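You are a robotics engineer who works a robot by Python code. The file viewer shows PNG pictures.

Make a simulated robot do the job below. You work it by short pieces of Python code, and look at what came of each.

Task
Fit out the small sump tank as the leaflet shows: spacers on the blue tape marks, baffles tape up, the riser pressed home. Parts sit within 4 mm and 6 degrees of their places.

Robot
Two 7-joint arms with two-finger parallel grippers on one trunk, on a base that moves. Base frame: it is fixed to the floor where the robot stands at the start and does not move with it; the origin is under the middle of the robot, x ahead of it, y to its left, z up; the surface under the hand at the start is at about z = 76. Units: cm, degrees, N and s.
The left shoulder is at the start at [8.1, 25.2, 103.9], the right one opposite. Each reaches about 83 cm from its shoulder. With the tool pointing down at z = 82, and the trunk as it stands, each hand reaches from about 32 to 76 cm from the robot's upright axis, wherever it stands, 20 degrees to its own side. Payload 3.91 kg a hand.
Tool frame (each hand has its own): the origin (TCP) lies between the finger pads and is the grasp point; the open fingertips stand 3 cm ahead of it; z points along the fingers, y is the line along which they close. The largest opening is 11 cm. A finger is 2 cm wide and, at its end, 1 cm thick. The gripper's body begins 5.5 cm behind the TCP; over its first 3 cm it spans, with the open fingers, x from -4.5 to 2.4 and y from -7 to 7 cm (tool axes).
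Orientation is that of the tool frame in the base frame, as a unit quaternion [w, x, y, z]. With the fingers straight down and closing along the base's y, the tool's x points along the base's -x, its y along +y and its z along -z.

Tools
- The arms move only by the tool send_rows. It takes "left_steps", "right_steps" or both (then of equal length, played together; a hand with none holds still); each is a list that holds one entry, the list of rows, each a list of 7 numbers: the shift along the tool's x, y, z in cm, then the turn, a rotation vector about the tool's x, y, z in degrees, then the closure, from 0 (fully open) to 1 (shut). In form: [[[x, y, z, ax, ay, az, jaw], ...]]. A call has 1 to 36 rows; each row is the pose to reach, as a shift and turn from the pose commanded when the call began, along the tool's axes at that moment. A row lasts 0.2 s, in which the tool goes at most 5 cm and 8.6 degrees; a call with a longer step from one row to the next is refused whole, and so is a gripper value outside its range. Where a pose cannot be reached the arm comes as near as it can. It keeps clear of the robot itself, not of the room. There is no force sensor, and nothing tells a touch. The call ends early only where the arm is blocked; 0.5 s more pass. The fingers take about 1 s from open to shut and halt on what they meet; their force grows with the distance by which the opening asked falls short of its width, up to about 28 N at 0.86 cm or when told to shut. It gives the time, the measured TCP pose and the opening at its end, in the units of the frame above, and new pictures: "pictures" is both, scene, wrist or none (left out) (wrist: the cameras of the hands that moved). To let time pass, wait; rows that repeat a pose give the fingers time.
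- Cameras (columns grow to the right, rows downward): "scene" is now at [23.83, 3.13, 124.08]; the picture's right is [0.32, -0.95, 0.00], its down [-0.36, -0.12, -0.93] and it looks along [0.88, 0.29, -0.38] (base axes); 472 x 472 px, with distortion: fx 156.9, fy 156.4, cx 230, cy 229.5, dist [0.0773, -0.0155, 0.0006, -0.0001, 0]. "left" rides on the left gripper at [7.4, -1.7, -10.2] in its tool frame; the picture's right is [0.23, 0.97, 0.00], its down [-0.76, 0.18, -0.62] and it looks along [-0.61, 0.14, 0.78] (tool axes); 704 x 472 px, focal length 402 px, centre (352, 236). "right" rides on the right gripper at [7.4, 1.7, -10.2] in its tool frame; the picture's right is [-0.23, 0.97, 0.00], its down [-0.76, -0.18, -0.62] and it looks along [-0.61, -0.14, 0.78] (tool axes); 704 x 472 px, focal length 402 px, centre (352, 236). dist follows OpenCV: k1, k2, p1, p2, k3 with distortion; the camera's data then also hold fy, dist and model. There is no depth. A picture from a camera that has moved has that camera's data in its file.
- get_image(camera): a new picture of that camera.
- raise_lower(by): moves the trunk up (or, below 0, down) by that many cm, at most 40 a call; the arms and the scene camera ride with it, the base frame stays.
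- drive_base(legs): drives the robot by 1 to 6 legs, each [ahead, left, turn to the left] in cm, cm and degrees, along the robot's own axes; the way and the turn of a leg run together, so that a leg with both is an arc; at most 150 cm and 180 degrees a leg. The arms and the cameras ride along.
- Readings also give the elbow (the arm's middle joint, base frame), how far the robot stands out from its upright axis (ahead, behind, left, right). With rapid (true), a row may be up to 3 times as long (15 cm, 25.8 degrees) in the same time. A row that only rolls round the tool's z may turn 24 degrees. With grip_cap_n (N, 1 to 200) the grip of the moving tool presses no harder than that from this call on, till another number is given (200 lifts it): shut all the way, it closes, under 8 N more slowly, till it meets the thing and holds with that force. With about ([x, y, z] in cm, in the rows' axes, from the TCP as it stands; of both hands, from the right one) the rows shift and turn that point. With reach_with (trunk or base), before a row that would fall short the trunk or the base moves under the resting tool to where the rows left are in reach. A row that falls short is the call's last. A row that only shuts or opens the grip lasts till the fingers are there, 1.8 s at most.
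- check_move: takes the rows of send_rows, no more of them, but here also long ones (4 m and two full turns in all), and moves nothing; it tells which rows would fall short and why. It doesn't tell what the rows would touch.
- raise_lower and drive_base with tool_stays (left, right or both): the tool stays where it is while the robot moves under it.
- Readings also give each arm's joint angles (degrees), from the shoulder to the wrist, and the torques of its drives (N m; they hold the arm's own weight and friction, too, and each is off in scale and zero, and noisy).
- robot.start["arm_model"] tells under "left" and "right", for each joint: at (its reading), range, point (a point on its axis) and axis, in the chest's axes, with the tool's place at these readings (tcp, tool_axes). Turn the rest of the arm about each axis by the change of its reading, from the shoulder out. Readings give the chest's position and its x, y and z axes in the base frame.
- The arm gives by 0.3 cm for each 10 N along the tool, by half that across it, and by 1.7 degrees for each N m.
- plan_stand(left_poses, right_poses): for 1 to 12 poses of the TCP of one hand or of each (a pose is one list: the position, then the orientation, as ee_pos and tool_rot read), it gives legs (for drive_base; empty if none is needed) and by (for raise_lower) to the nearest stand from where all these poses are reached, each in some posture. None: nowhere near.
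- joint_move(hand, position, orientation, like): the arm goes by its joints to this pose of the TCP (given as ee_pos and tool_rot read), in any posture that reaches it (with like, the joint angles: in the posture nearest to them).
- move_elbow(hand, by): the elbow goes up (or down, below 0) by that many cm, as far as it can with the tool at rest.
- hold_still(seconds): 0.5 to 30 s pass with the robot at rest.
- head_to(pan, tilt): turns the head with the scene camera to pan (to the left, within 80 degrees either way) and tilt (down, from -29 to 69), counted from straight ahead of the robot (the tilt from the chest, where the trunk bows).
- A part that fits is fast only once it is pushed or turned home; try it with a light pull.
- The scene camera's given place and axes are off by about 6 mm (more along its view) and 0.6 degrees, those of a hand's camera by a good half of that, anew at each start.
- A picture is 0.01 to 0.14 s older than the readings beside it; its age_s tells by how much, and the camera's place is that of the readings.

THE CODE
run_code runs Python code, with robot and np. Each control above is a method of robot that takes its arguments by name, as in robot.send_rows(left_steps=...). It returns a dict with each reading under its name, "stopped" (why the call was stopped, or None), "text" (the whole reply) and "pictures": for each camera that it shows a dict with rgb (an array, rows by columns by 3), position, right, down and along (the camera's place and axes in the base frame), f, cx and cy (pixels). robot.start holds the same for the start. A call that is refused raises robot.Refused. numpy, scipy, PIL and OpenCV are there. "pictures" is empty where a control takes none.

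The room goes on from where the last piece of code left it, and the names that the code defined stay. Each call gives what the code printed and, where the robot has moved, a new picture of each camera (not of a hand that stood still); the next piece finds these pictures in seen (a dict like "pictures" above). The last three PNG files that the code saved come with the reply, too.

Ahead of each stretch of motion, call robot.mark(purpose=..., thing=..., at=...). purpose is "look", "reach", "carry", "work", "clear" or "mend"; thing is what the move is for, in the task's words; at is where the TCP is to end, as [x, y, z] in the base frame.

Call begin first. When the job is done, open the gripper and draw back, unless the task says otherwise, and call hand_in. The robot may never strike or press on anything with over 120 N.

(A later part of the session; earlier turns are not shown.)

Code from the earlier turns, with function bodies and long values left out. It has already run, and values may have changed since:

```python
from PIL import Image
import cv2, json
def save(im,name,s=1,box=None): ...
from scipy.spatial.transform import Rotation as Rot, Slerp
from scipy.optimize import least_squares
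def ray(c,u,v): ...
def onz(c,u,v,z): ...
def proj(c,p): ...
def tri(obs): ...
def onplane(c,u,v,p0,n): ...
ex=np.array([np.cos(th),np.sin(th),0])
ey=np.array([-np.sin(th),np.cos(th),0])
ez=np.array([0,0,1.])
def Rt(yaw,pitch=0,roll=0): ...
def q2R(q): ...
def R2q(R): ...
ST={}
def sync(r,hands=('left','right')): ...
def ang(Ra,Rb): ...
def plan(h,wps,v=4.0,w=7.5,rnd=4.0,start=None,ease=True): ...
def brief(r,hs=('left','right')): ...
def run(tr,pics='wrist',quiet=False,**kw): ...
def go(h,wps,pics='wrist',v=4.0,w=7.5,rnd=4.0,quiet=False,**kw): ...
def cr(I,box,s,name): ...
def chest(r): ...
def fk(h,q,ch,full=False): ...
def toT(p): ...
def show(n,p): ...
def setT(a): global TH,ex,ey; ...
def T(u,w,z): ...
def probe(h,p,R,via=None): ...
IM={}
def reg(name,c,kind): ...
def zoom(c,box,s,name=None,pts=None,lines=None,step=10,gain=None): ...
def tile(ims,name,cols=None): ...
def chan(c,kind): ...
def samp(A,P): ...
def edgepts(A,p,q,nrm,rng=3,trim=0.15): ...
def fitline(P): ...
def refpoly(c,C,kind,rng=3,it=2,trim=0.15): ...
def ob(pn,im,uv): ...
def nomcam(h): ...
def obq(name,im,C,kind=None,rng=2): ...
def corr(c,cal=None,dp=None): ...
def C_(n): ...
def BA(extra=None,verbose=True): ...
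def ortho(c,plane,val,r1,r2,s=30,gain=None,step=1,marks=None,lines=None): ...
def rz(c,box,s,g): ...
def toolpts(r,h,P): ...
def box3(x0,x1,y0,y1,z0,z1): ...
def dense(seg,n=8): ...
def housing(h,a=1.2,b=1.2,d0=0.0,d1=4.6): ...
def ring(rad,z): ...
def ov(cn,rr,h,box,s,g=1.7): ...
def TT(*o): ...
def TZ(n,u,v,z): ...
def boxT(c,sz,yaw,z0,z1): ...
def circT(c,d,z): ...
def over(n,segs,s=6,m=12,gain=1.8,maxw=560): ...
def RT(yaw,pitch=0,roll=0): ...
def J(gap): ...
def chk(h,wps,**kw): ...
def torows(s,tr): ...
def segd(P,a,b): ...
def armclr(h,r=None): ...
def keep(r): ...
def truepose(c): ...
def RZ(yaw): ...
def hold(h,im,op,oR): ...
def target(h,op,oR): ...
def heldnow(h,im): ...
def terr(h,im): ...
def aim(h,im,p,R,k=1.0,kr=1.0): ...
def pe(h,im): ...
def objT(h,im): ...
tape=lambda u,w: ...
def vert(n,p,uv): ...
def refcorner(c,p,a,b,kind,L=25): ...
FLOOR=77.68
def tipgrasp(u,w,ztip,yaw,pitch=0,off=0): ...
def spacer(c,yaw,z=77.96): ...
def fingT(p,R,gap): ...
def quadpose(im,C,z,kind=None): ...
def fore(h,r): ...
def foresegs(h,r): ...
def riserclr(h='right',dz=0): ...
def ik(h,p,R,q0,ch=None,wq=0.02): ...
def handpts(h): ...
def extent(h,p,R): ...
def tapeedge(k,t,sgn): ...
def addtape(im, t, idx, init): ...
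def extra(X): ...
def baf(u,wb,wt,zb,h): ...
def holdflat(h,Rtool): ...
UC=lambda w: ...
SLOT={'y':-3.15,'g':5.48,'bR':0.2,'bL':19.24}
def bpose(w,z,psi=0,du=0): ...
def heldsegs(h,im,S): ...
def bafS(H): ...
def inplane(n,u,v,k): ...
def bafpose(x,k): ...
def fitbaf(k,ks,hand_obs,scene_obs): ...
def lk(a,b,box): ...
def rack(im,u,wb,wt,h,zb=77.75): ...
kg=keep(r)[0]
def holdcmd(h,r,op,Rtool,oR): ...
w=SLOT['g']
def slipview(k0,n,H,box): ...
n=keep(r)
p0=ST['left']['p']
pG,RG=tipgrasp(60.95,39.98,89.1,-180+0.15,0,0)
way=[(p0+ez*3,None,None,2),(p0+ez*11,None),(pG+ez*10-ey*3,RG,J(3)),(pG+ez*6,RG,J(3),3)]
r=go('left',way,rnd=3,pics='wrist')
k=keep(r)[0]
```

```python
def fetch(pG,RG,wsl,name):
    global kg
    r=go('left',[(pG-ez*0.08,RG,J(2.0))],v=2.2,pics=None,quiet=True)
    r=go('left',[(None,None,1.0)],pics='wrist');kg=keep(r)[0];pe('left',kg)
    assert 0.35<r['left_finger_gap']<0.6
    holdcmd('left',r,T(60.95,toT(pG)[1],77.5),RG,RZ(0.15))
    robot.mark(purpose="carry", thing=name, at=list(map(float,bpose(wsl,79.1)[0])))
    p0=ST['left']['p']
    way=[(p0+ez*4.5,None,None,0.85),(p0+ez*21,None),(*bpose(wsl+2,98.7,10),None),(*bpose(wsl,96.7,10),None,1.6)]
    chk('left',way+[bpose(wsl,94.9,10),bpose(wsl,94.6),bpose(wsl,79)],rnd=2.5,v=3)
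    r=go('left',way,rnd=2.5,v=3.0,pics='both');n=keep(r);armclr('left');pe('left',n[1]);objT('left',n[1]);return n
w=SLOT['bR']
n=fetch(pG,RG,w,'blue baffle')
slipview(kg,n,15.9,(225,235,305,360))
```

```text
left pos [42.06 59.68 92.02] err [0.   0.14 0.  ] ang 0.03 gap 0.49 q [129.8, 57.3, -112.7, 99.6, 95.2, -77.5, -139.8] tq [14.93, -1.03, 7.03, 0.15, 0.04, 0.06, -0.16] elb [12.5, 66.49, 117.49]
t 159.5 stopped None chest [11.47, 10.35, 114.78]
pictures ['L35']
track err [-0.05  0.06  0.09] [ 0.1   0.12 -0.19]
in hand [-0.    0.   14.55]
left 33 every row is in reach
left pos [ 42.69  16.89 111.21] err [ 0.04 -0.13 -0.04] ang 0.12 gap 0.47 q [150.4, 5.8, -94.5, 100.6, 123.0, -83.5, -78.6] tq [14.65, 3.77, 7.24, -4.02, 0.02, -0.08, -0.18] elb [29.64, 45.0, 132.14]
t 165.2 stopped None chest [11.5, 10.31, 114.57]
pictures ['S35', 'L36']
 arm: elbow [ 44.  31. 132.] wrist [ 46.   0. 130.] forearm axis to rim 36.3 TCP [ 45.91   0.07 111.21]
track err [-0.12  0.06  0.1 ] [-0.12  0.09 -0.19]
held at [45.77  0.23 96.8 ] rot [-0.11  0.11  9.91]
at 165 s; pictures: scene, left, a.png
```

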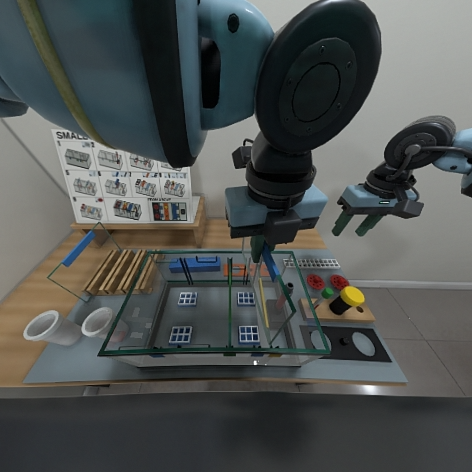

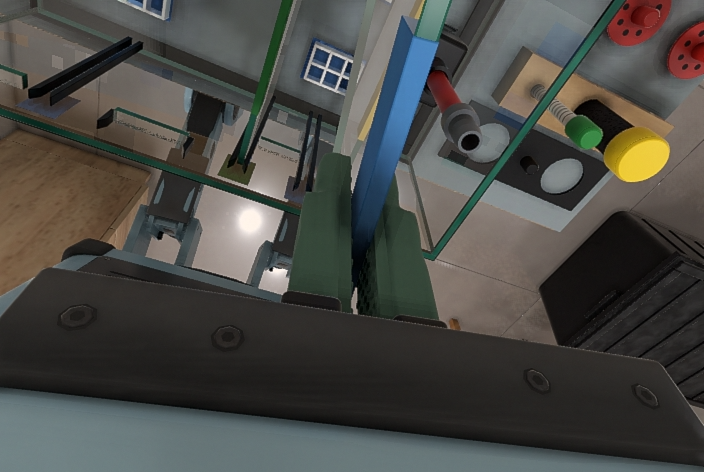

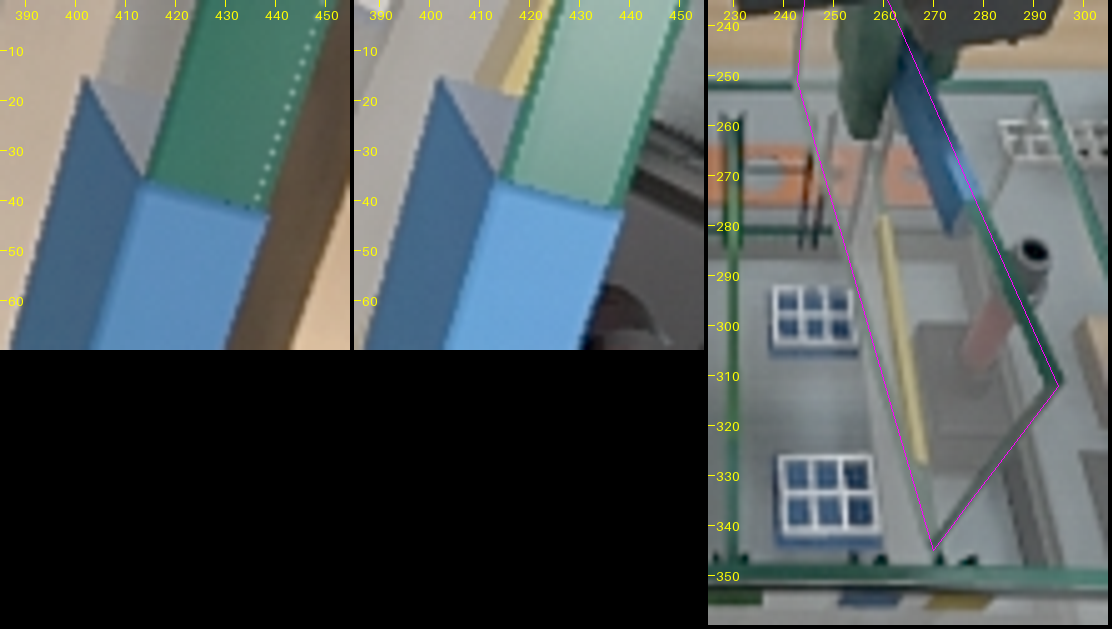

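```python
def enter(w,du=0.05):
    r=go('left',[(*bpose(w,94.9,10,du),None,1.0),(*bpose(w,94.65,0,du),None,1.0),(*bpose(w,92.0,0,du),None,0.7)],w=3.5,rnd=0.4,pics='both');n=keep(r);pe('left',n[1]);objT('left',n[1]);return n
n=enter(w+0.03)
slipview(kg,n,15.9,(225,235,305,360))
```

```text
left pos [ 42.72  17.17 106.62] err [0.04 0.11 0.07] ang 0.25 gap 0.47 q [145.9, 5.4, -97.1, 104.1, 117.8, -79.7, -85.7] tq [14.74, 3.42, 7.11, -3.26, -0.23, 0.1, -0.17] elb [30.82, 45.33, 129.81]
t 167.5 stopped None chest [11.49, 10.3, 114.6]
pictures ['S36', 'L37']
track err [-0.1   0.18  0.14] [-0.01  0.33  0.09]
held at [45.79  0.41 92.14] rot [-0.01  0.33  0.19]
at 168 s; pictures: scene, left, a.png
```

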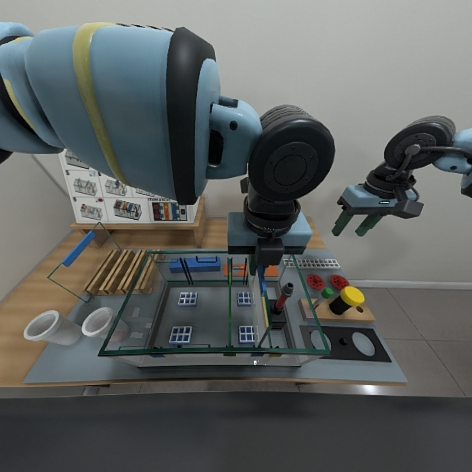

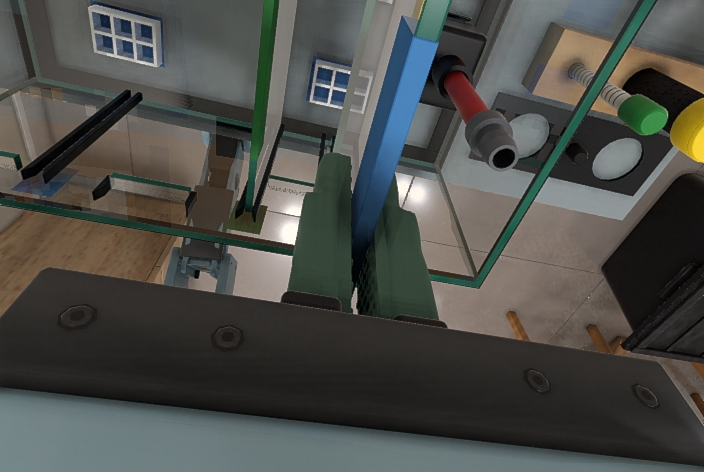

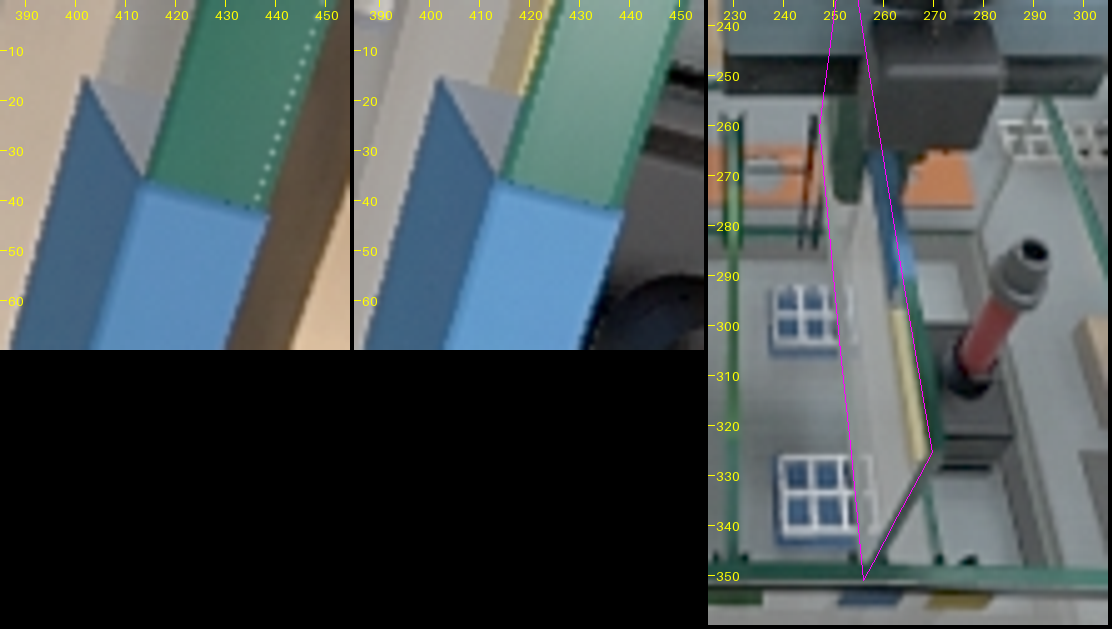

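```python
def seatbaf(w,du=0.05):
    r=go('left',[(*bpose(w,80.3,0,du),None,1.7),(*bpose(w,78.8,0,du),None,0.5)],rnd=0.3,pics='wrist');k=keep(r)[0];pe('left',k);objT('left',k);return r,k
r,k=seatbaf(w)
z=toT(heldnow('left',k)[0])[2]
assert 78.9<z<79.45
p0=ST['left']['p']
robot.mark(purpose="clear", thing="blue baffle", at=list(map(float,p0+ez*10)))
r=go('left',[(p0+ez*0.3,None,J(2.2))],pics=None,quiet=True)
pG,RG=tipgrasp(60.95,50.76,89.1,-180+0.15,0,0)
robot.mark(purpose="reach", thing="blue baffle", at=list(map(float,pG)))
way=[(p0+ez*3,None,None,2),(p0+ez*9,None),(pG+ez*10-ey*3,RG,J(3)),(pG+ez*6,RG,J(3),3)]
r=go('left',way,rnd=3,pics='both');n=keep(r);pe('left',n[1])
tile([rack(n[1],60.95,50.83,50.54,15.9),zoom(IM[n[0]],(215,240,310,362),7,gain=1.6)],'a.png')
```

```text
left pos [42.77 17.1  93.45] err [0.07 0.07 0.1 ] ang 0.32 gap 0.47 q [135.7, 1.8, -109.0, 107.9, 103.6, -67.4, -79.8] tq [14.54, 2.6, 6.3, -2.78, -0.72, -0.05, -0.26] elb [33.96, 44.39, 123.62]
t 169.9 stopped None chest [11.45, 10.29, 114.58]
pictures ['L38']
track err [-0.08  0.07  0.27] [-0.04  0.08  0.13]
held at [45.86  0.26 79.07] rot [-0.04  0.08  0.23]
left pos [38.06 69.48 98.06] err [-0.05 -0.09 -0.04] ang 0.18 gap 2.99 q [137.9, 65.8, -113.5, 90.9, 98.4, -85.9, -157.2] tq [13.49, -2.84, 7.04, -0.58, -0.19, 0.12, -0.15] elb [7.16, 67.23, 118.4]
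t 174.8 stopped None chest [11.43, 10.25, 114.74]
pictures ['S37', 'L39']
track err [-0.17 -0.01  0.08] [ 0.17 -0.05 -0.19]
at 175 s; pictures: scene, left, a.png
```

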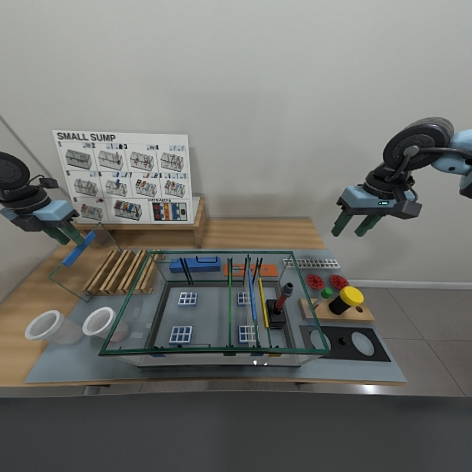

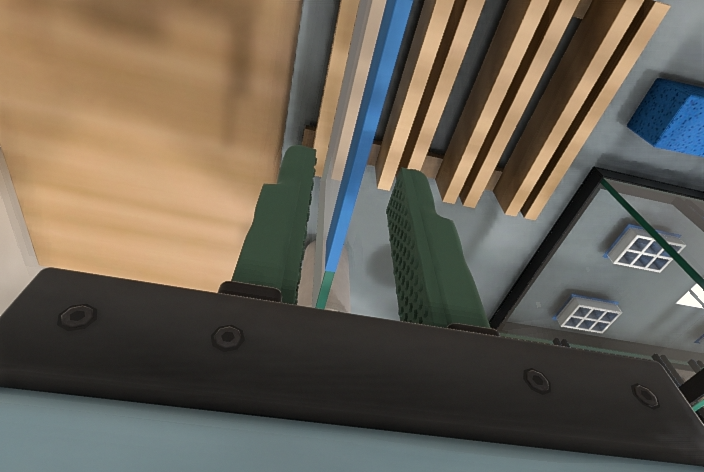

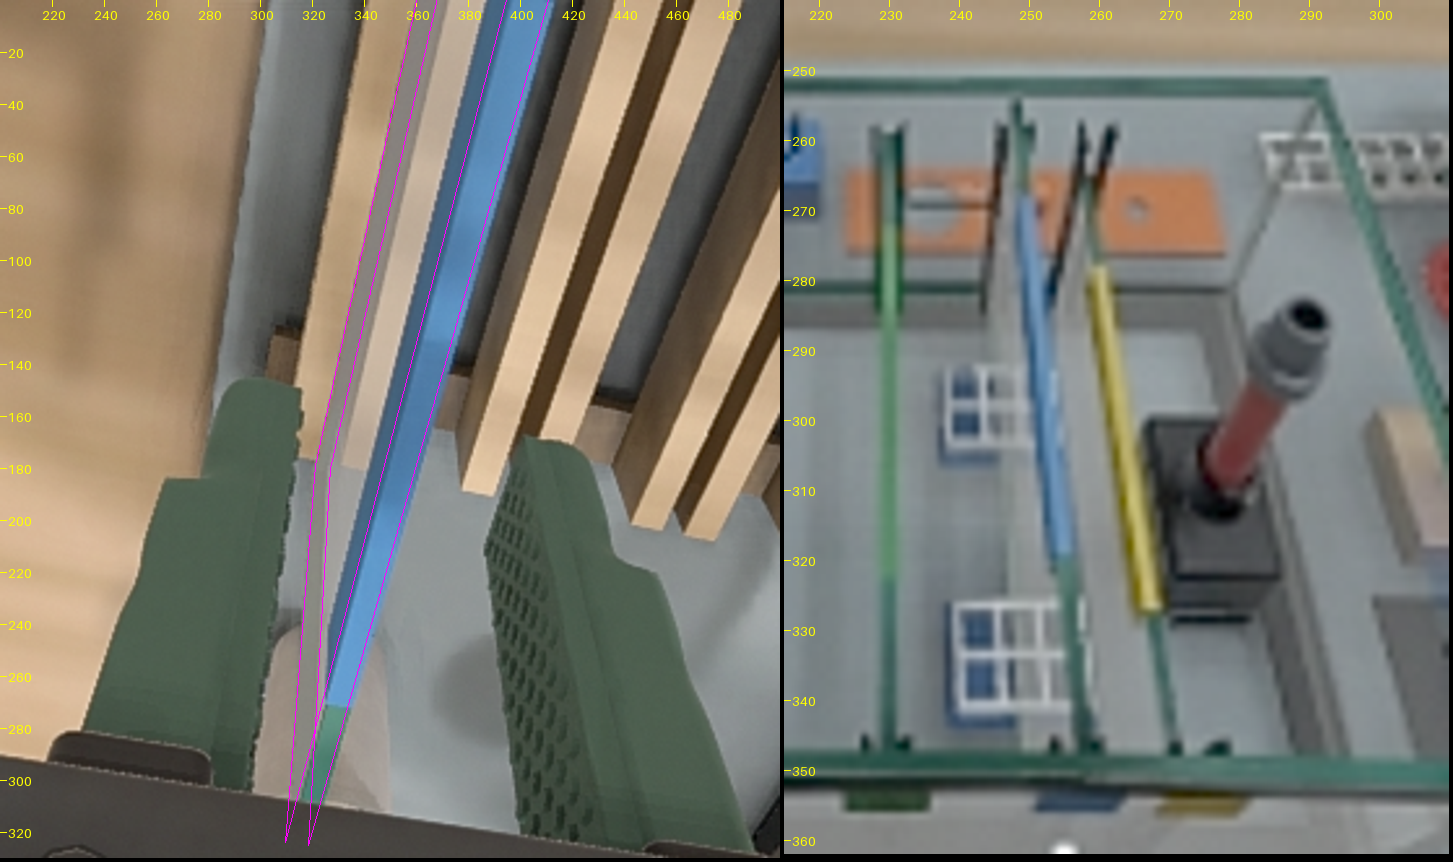

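```python
w=SLOT['bL']
n=fetch(pG,RG,w,'blue baffle')
slipview(kg,n,15.9,(90,205,200,360))
```

```text
left pos [38.21 69.58 92.03] err [0.1  0.01 0.01] ang 0.25 gap 0.51 q [133.2, 65.3, -117.4, 90.9, 96.5, -77.7, -156.8] tq [14.05, -2.67, 6.93, 0.08, 0.08, 0.11, -0.12] elb [7.71, 67.27, 116.97]
t 176.8 stopped None chest [11.47, 10.37, 114.74]
pictures ['L40']
track err [-0.04  0.03  0.03] [ 0.2   0.02 -0.08]
in hand [-0.02  0.   14.53]
left 31 every row is in reach
left pos [ 35.65  34.68 111.25] err [-0.   -0.05  0.02] ang 0.27 gap 0.5 q [150.8, 38.9, -95.8, 123.0, 120.8, -89.4, -87.5] tq [13.13, -0.59, 6.68, -3.67, -0.09, -0.1, -0.2] elb [18.33, 60.05, 129.4]
t 182.1 stopped None chest [11.48, 10.37, 114.7]
pictures ['S38', 'L41']
 arm: elbow [ 39.  49. 129.] wrist [ 46.  19. 130.] forearm axis to rim 34.7 TCP [ 45.88  19.2  111.25]
track err [-0.18 -0.05  0.06] [0.25 0.04 0.04]
held at [45.69 19.25 96.76] rot [ 0.26 -0.   10.14]
at 182 s; pictures: scene, left, a.png
```

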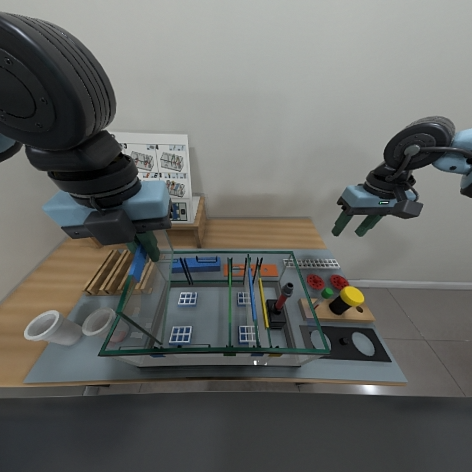

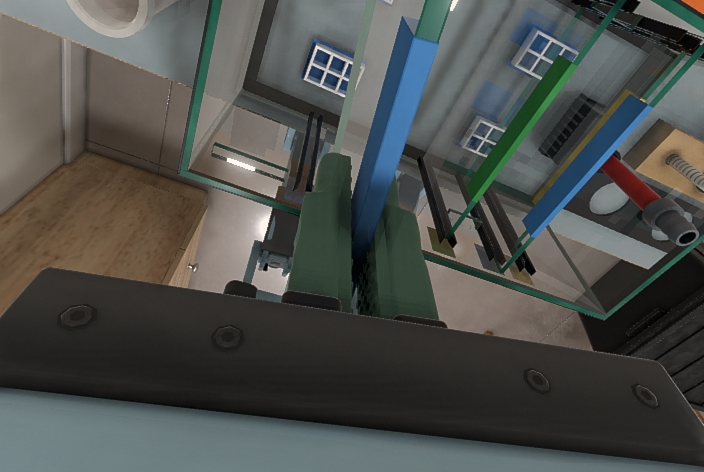

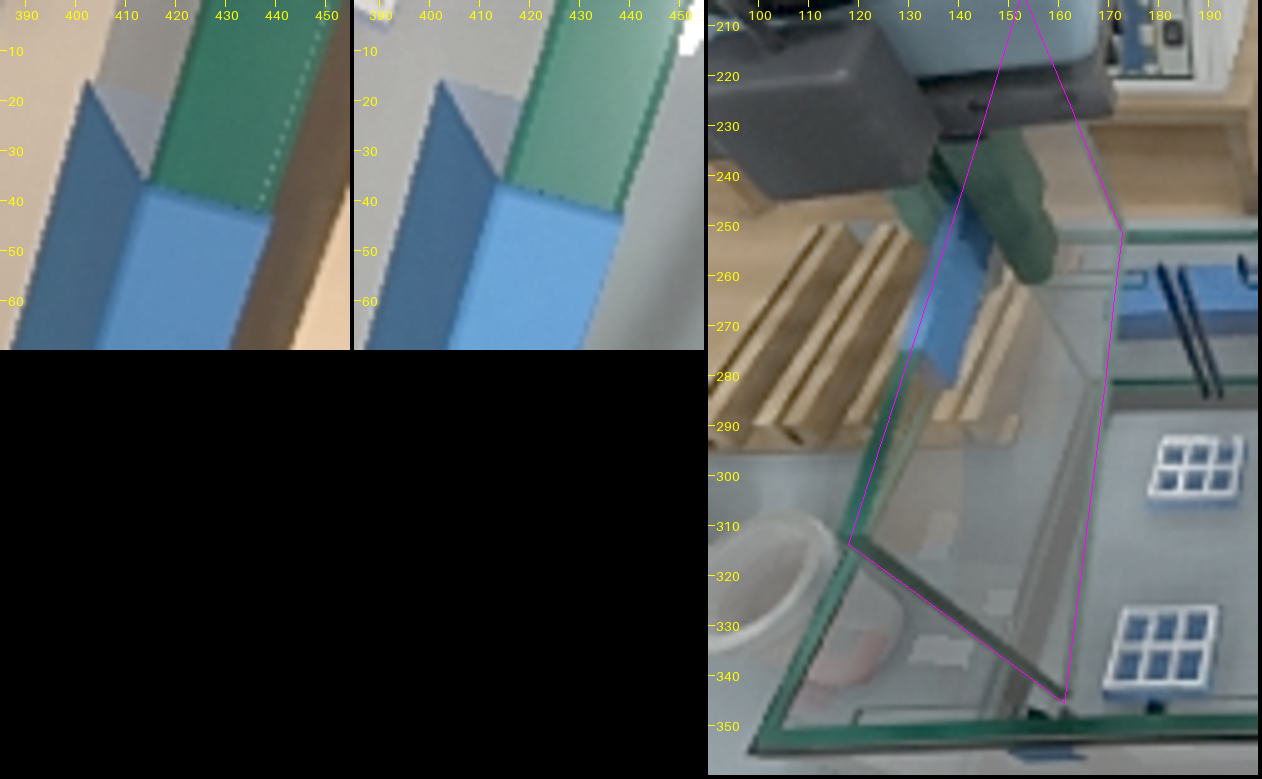

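```python
n=enter(w,0.0)
slipview(kg,n,15.9,(110,215,210,360))
```

```text
left pos [ 35.73  34.68 106.61] err [ 0.08 -0.04  0.08] ang 0.14 gap 0.5 q [144.9, 39.6, -97.6, 127.0, 113.9, -85.8, -94.9] tq [13.49, 0.17, 6.7, -2.67, -0.44, 0.12, -0.15] elb [19.47, 60.81, 126.67]
t 184.3 stopped None chest [11.43, 10.18, 114.75]
pictures ['S39', 'L42']
track err [0.06 0.06 0.14] [0.06 0.24 0.01]
held at [45.87 19.32 92.14] rot [0.06 0.24 0.11]
at 184 s; pictures: scene, left, a.png
```

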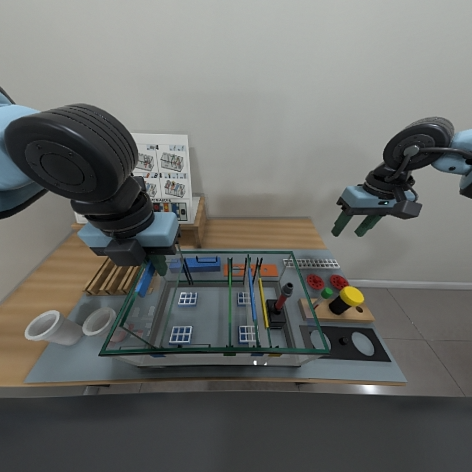

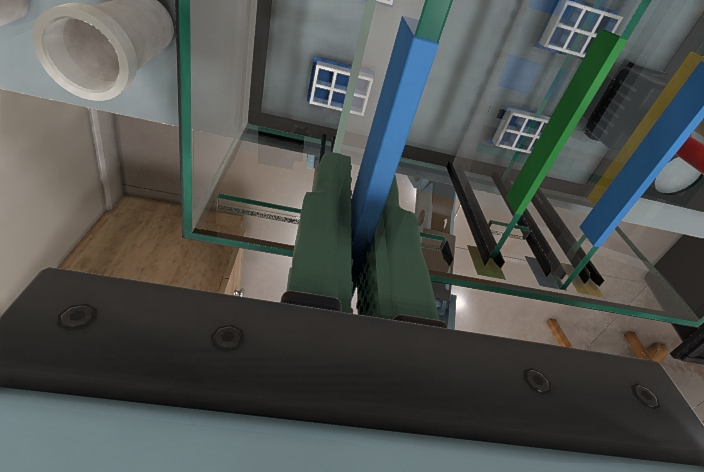

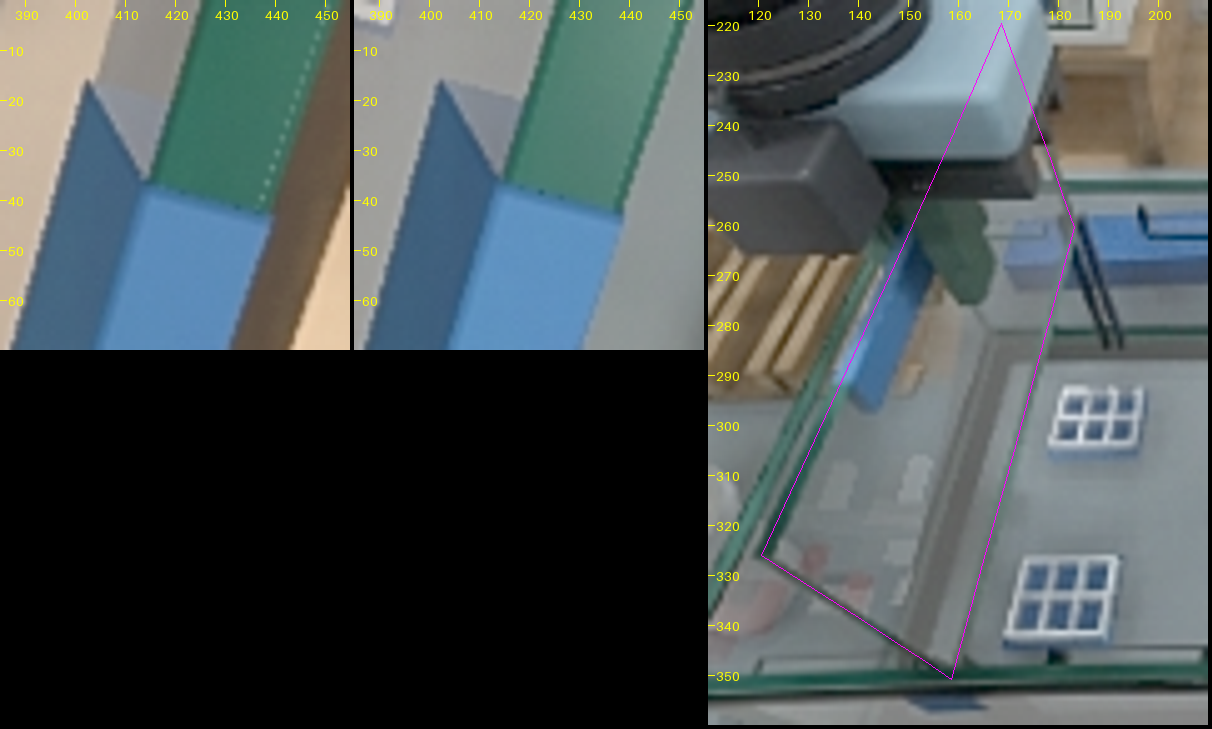

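```python
r,k=seatbaf(w,0.0)
z=toT(heldnow('left',k)[0])[2]
assert 78.85<z<79.45
p0=ST['left']['p'];pw=T(64,31,101)
robot.mark(purpose="clear", thing="blue baffle", at=list(map(float,pw)))
r=go('left',[(p0+ez*0.25,None,J(2.2))],pics=None,quiet=True)
r=go('left',[(p0+ez*3,None,None,2),(p0+ez*9,RT(-172),J(3)),(pw,RT(-90),J(5.5))],rnd=3,w=8.2,pics='both');n=keep(r)
tile([ortho(n[1],'z',80.4,(5,32),(55,70),32,1.3),ortho('L28','z',80.4,(5,32),(55,70),32,1.3)],'a.png')
ortho('R32','z',78.0,(-38,-14),(60,70),55,1.3).save('b.png')
```

```text
left pos [35.6  34.63 93.41] err [-0.05 -0.09  0.08] ang 0.14 gap 0.5 q [133.4, 37.9, -109.9, 131.6, 93.5, -74.3, -89.1] tq [13.36, -0.11, 6.16, -0.69, -0.26, 0.03, -0.15] elb [22.32, 61.6, 120.76]
t 186.8 stopped None chest [11.53, 10.22, 114.49]
pictures ['L43']
track err [-0.1   0.17  0.18] [0.15 0.04 0.1 ]
held at [45.77 19.45 78.98] rot [0.15 0.04 0.2 ]
left pos [ 48.2   52.32 100.96] err [ 0.01  0.02 -0.04] ang 0.17 gap 5.43 q [140.1, 42.5, -112.8, 93.5, 106.6, -82.6, -43.8] tq [17.09, -1.18, 6.86, -1.2, -0.22, 0.09, -0.13] elb [19.26, 62.41, 122.73]
t 190.8 stopped None chest [11.53, 10.22, 114.53]
pictures ['S40', 'L44']
at 191 s; pictures: scene, left, a.png, b.png
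```

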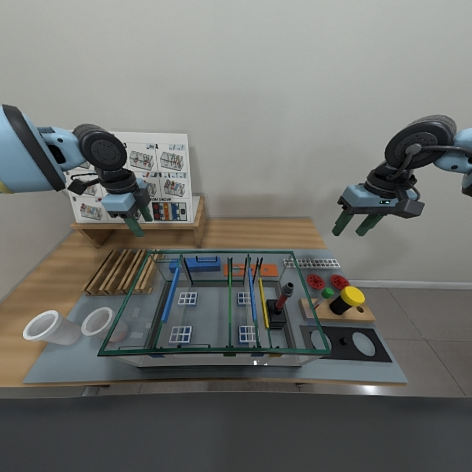

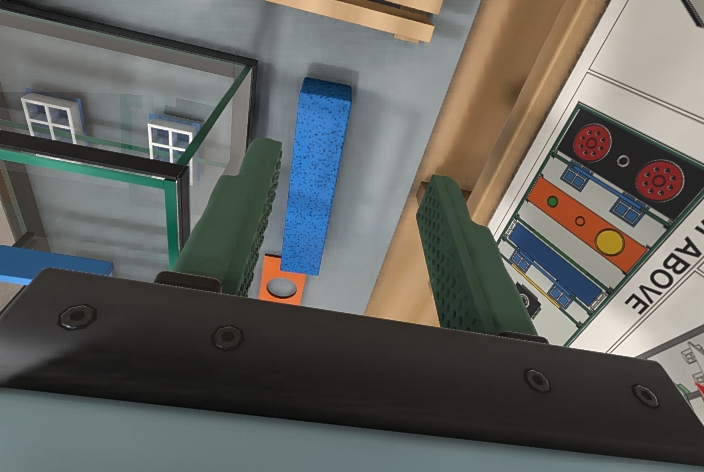

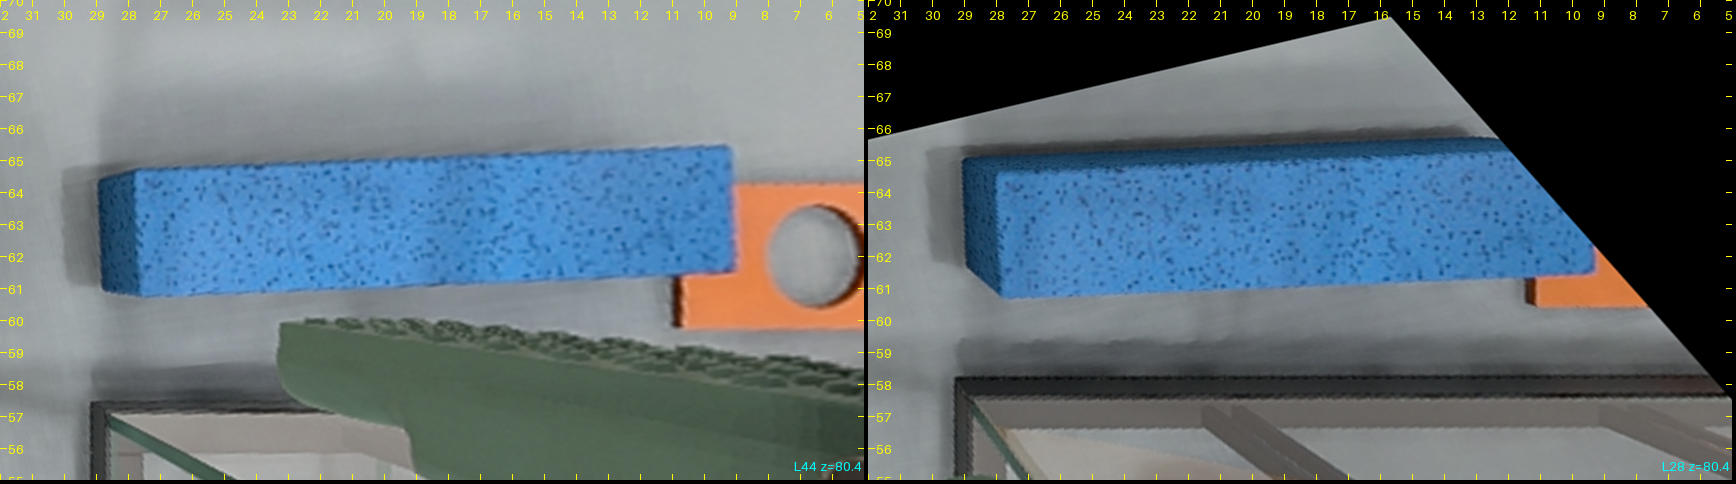

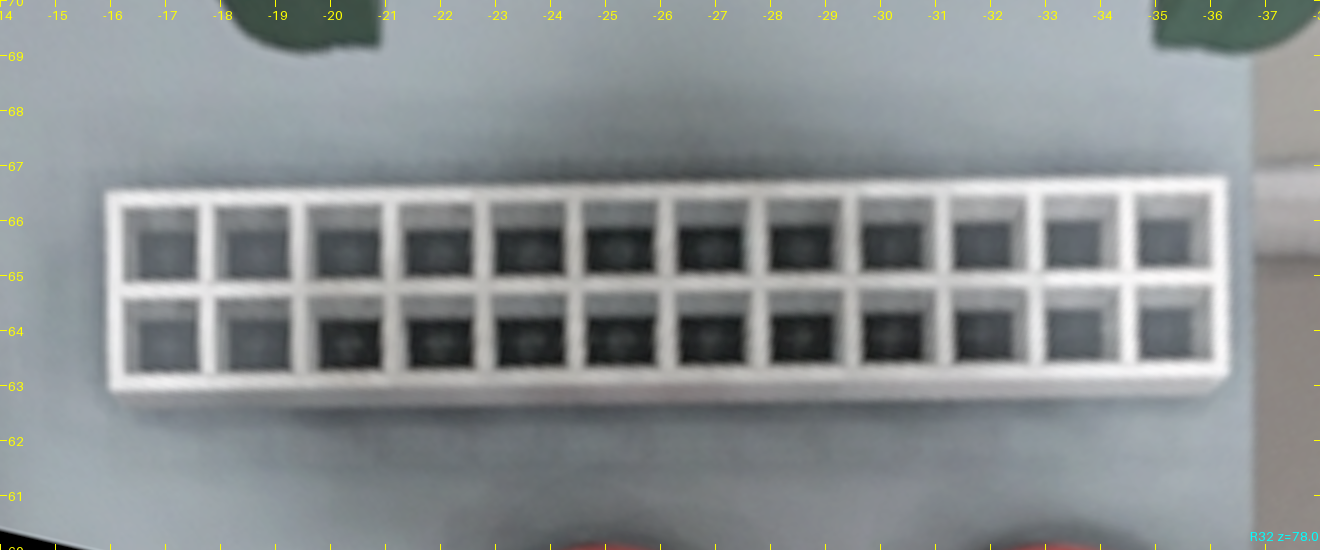

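```python
src=np.float32([[580,101],[704,170],[570,352],[478,262]])
def warp(c,src,W=1000,H=550):
    M=cv2.getPerspectiveTransform(np.float32(src),np.float32([[20,H-20],[20,20],[W-20,20],[W-20,H-20]]))
    return Image.fromarray(cv2.warpPerspective(c['rgb'],M,(W,H),flags=cv2.INTER_CUBIC))
tile([warp(IM['L6'],[[483.5,226],[480,310],[337,284],[349,204]]),zoom(IM['L44'],(480,90,704,350),2.6,step=0).rotate(180)],'a.png')
TH_G=26
def cornergrasp(u,w,yaw,ztop,d,xc):
    R=RT(yaw,TH_G);xh=RT(yaw)[:,0]
    return T(u,w,ztop-d)+xh*xc-R@np.array([1,0,3.]),R
pg,Rg=cornergrasp(64.95,-26.08,0.8,77.98,0.47,-0.47);extent('right',pg,Rg)
print('heater',TT(('R3',382,145),('R4',376.5,101),('L21',625,133),('L36',636,154)),'thermo',TT(('R3',469,126),('R4',444.5,80),('L21',571,117)))
chk('right',[(pg+ez*10+ex*1,Rg),(pg,Rg),(pg+ez*24,Rg),(T(46,3.5,103),RT(-90,TH_G)),(T(46,3.5,93),RT(-90,TH_G))])
```

```text
hand spans [ 50.91 -31.97  84.54] [ 66.66 -20.28  92.05]
heater (array([ 48.02, -26.38,  89.06]), [0.09, 0.33, 0.2, 0.17]) thermo (array([ 47.84, -19.7 ,  90.93]), [0.01, 0.06, 0.06])
right 26 every row is in reach
at 191 s; pictures: scene, a.png
```

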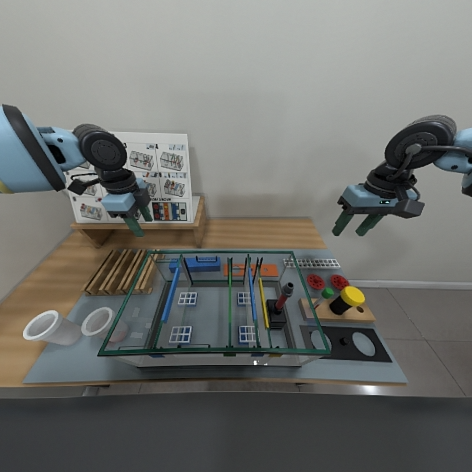

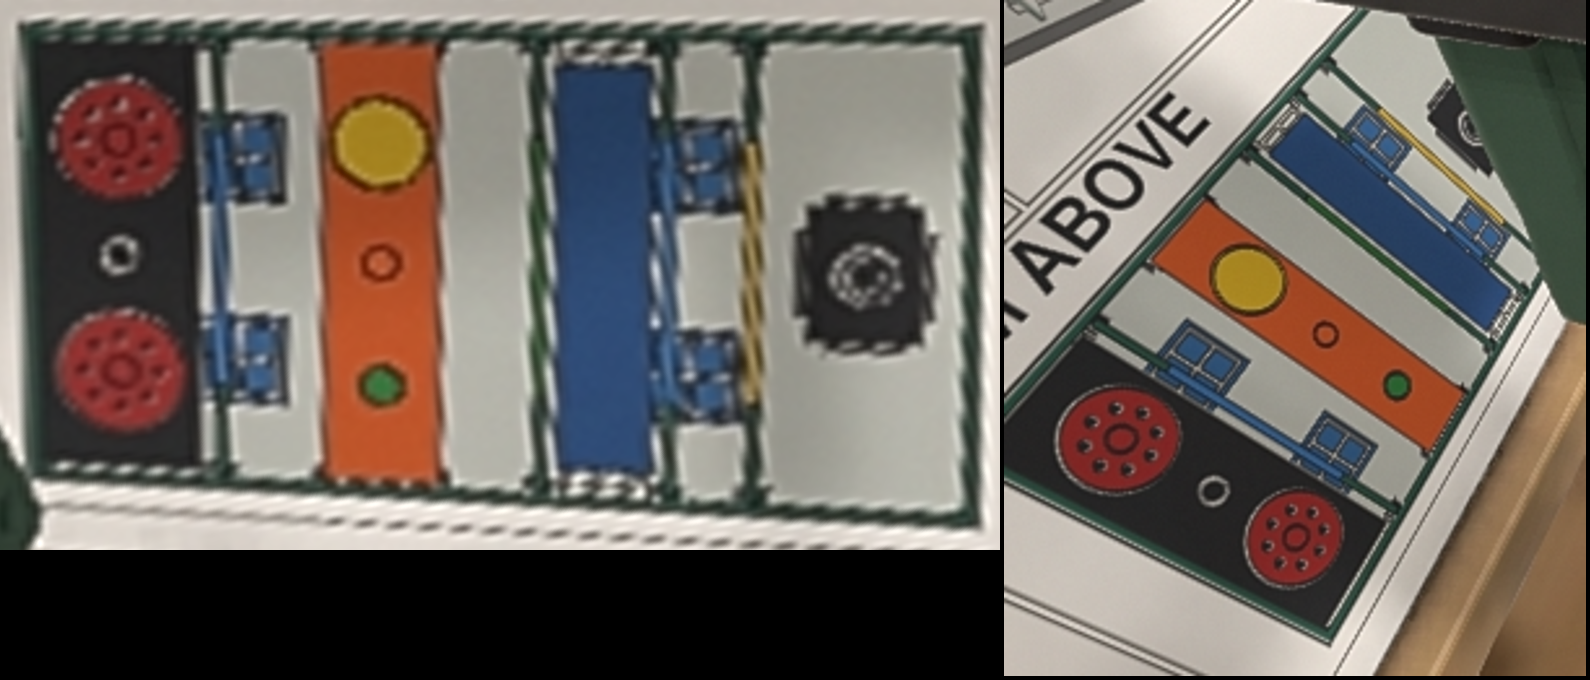

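```python
def objclr(h,p,R,c,rad):
    P_=np.r_[handpts(h),[[10,1.7 if h=='right' else -1.7,-14.5]]];Pw=p+P_@R.T
    d=np.hypot(Pw@ex-c[0],Pw@ey-c[1])-rad;return round(d[:-1].min(),2),round(d[-1],2)
for TH_G,off in ((26,0),(26,1.68),(23,0)):
    pg,Rg=cornergrasp(64.95,-26.08+off,0.8,77.98,0.47,-0.47);print(TH_G,off,objclr('right',pg,Rg,(47.95,-26.4),2.2),objclr('right',pg,Rg,(47.85,-19.7),1.1))
TH_G=26
pg,Rg=cornergrasp(64.97,-26.08+1.68,0.8,77.98,0.47,-0.47)
robot.mark(purpose="reach", thing="long grid", at=list(map(float,pg)))
r=go('right',[(pg+ez*11+ex*1.2,Rg,J(4.04)),(pg+ez*1.6+ex*0.2,Rg,J(4.04),2.5)],pics='both');n=keep(r);pe('right',n[1]);armclr('right')
k=n[1]
ortho(k,'z',77.98,(-38,-14),(60,70),65,1.3).save('a.png')
```

```text
26 0 (np.float64(1.01), np.float64(0.27)) (np.float64(3.6), np.float64(4.11))
26 1.68 (np.float64(1.96), np.float64(1.67)) (np.float64(2.7), np.float64(2.58))
23 0 (np.float64(1.47), np.float64(0.75)) (np.float64(3.98), np.float64(4.35))
right pos [69.58  1.32 82.13] err [-0.05  0.12 -0.11] ang 0.32 gap 4.04 q [121.4, 52.7, -122.2, 106.3, -123.4, 49.2, -110.5] tq [15.62, 0.45, 7.66, 0.26, -0.28, -0.19, -0.15] elb [52.43, -27.28, 114.04]
t 193.0 stopped None chest [11.56, 10.19, 114.61]
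pictures ['S41', 'R33']
track err [-0.07  0.18 -0.18] [0.08 0.15 0.3 ]
 arm: elbow [ 39. -45. 114.] wrist [ 57. -25.  99.] forearm axis to rim 13.1 TCP [ 65.22 -24.27  82.13]
at 193 s; pictures: scene, right, a.png
```

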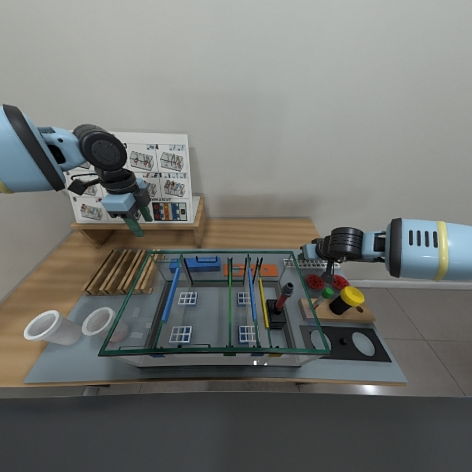

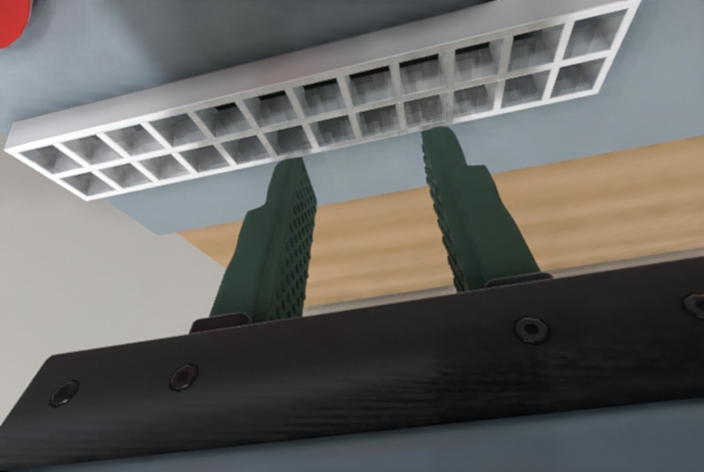

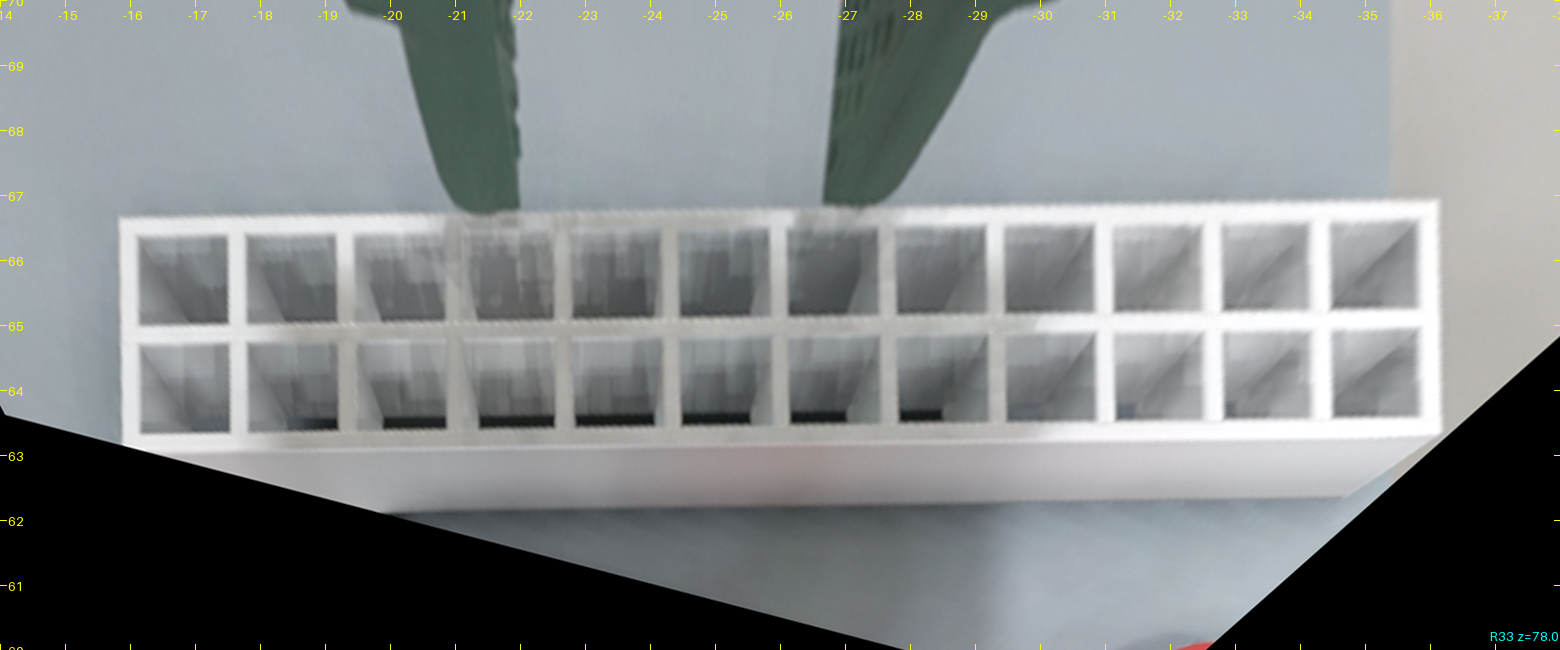

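```python
p,R=truepose(IM[k])
cs=[onplane(C_(k),*uv,p+R[:,1]*s*2.02,R[:,1]) for uv,s in (((303,156.7),-1),((420.3,131),1))]
print([toT(c) for c in cs],[R.T@(c-p) for c in cs],toT(p+R@np.array([1,0,3])))
cur=p+R@np.array([0.98,0,2.98]);d=T(65.0+0.47,-24.33,77.97-0.47)-cur;print(toT(d))
p0=ST['right']['p'];dh=d*[1,1,0]
r=go('right',[(p0+dh+ez*(d[2]+0.8),None,None,0.6),(p0+d,None,None,0.3)],rnd=0.1,pics='wrist');k=keep(r)[0];pe('right',k)
zoom(IM[k],(250,90,480,220),6,'a.png',gain=1.3)
```

```text
[array([ 65.52, -26.23,  79.04]), array([ 64.99, -22.2 ,  79.38])] [array([ 1.03, -2.02,  2.86]), array([1.29, 2.02, 2.37])] [ 65.56 -24.21  78.93]
[-0.1  -0.12 -1.46]
right pos [69.34  1.07 80.85] err [-0.24  0.02  0.07] ang 0.35 gap 4.04 q [119.5, 52.3, -122.3, 105.4, -125.3, 48.1, -109.5] tq [14.5, 0.13, 7.16, 0.55, -0.11, -0.09, -0.14] elb [52.43, -27.21, 113.37]
t 194.4 stopped None chest [11.54, 10.19, 114.62]
pictures ['R34']
track err [-0.07  0.09  0.03] [0.   0.07 0.19]
at 194 s; pictures: scene, right, a.png
```

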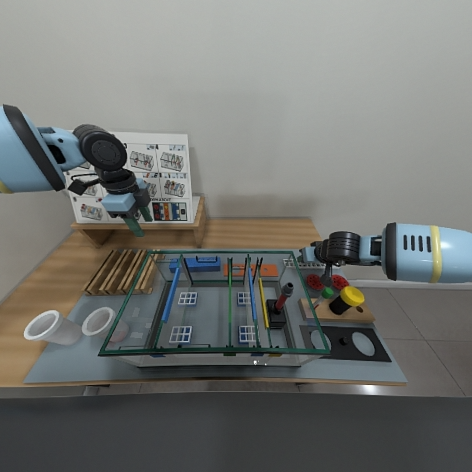

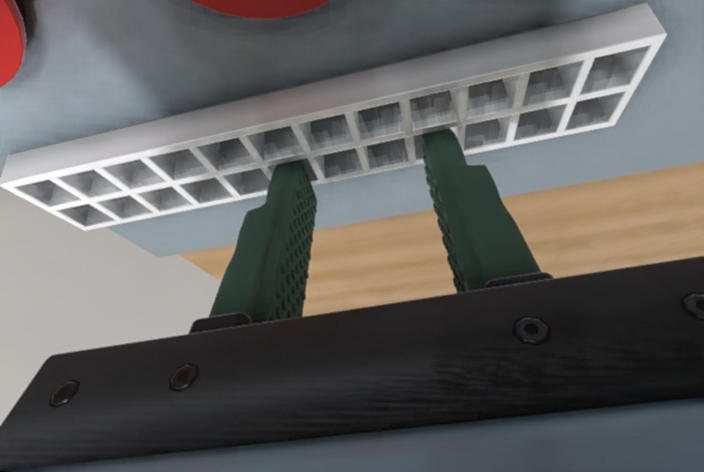

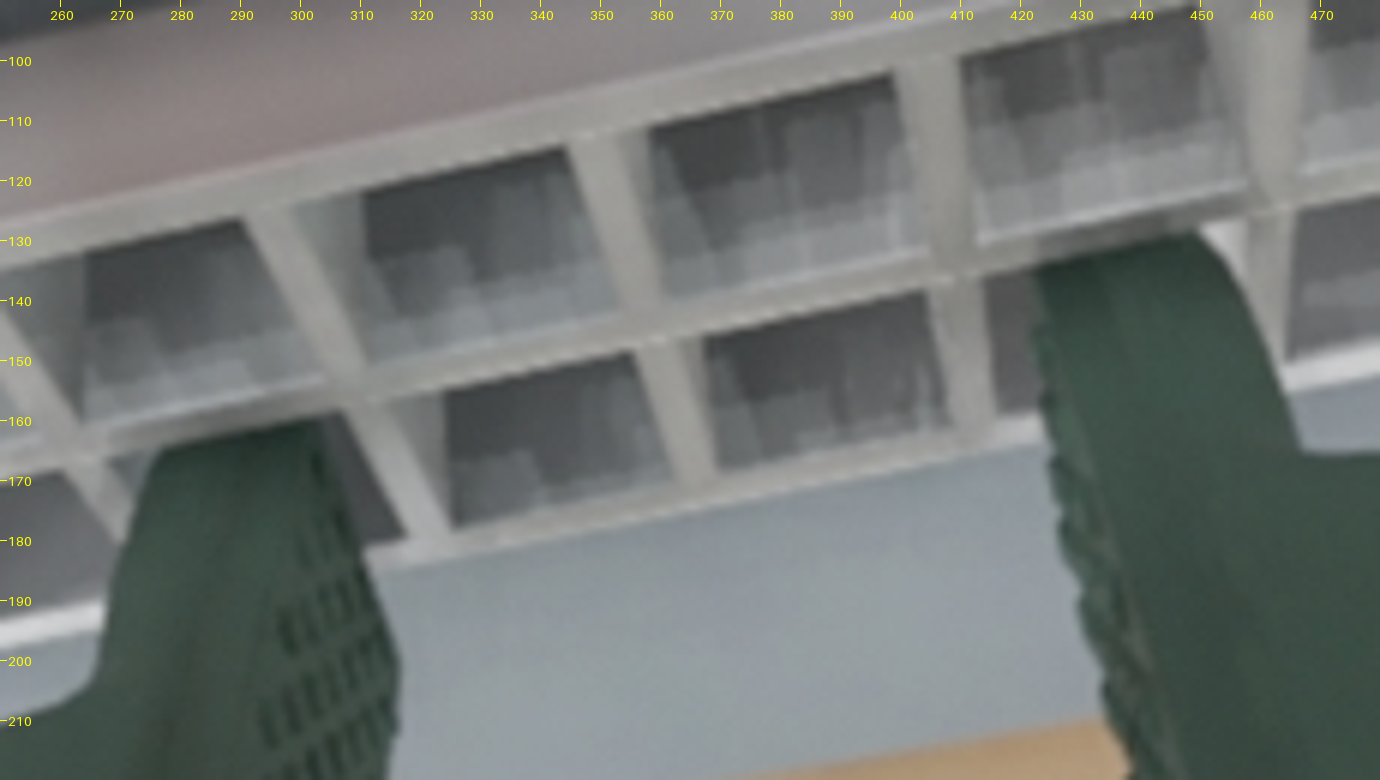

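```python
def pnp(k,X,uv,op0,oR0,prior=(1,5)):
    c=C_(k);X=np.array(X,float);uv=np.array(uv,float)
    def f(x):
        R=Rot.from_rotvec(np.radians(x[3:])).as_matrix()@oR0
        return np.r_[(proj(c,op0+x[:3]+X@R.T)-uv).ravel()/0.6,x[:3]/prior[0],x[3:]/prior[1]]
    s=least_squares(f,np.zeros(6));R=Rot.from_rotvec(np.radians(s.x[3:])).as_matrix()@oR0
    print('pnp',toT(op0+s.x[:3]),Rot.from_matrix(RZ(0).T@R).as_euler('xyz',degrees=True),'res',(s.fun[:-6]*0.6).round(1));return op0+s.x[:3],R
tile([zoom(IM[k],(0,150,110,240),6,gain=1.1),zoom(IM[k],(590,0,700,140),5,gain=1.1)],'a.png')
Cq=refpoly(IM[k],[(-0.5,186),(667,34.5),(613,126),(85,230.5)],'white',2);print(Cq)
c,yw=quadpose(k,Cq,77.97)
p,R=truepose(IM[k]);print('corner',toT(p+R@np.array([0.98,0,2.98])))
```

```text
[[ -3.86 184.16]
 [668.76  31.84]
 [614.31 125.76]
 [ 84.79 230.83]]
quad [ 65.13 -26.17  77.97] yaw 0.8 size 20.61 3.71
corner [ 65.47 -24.42  77.71]
at 194 s; pictures: a.png
```

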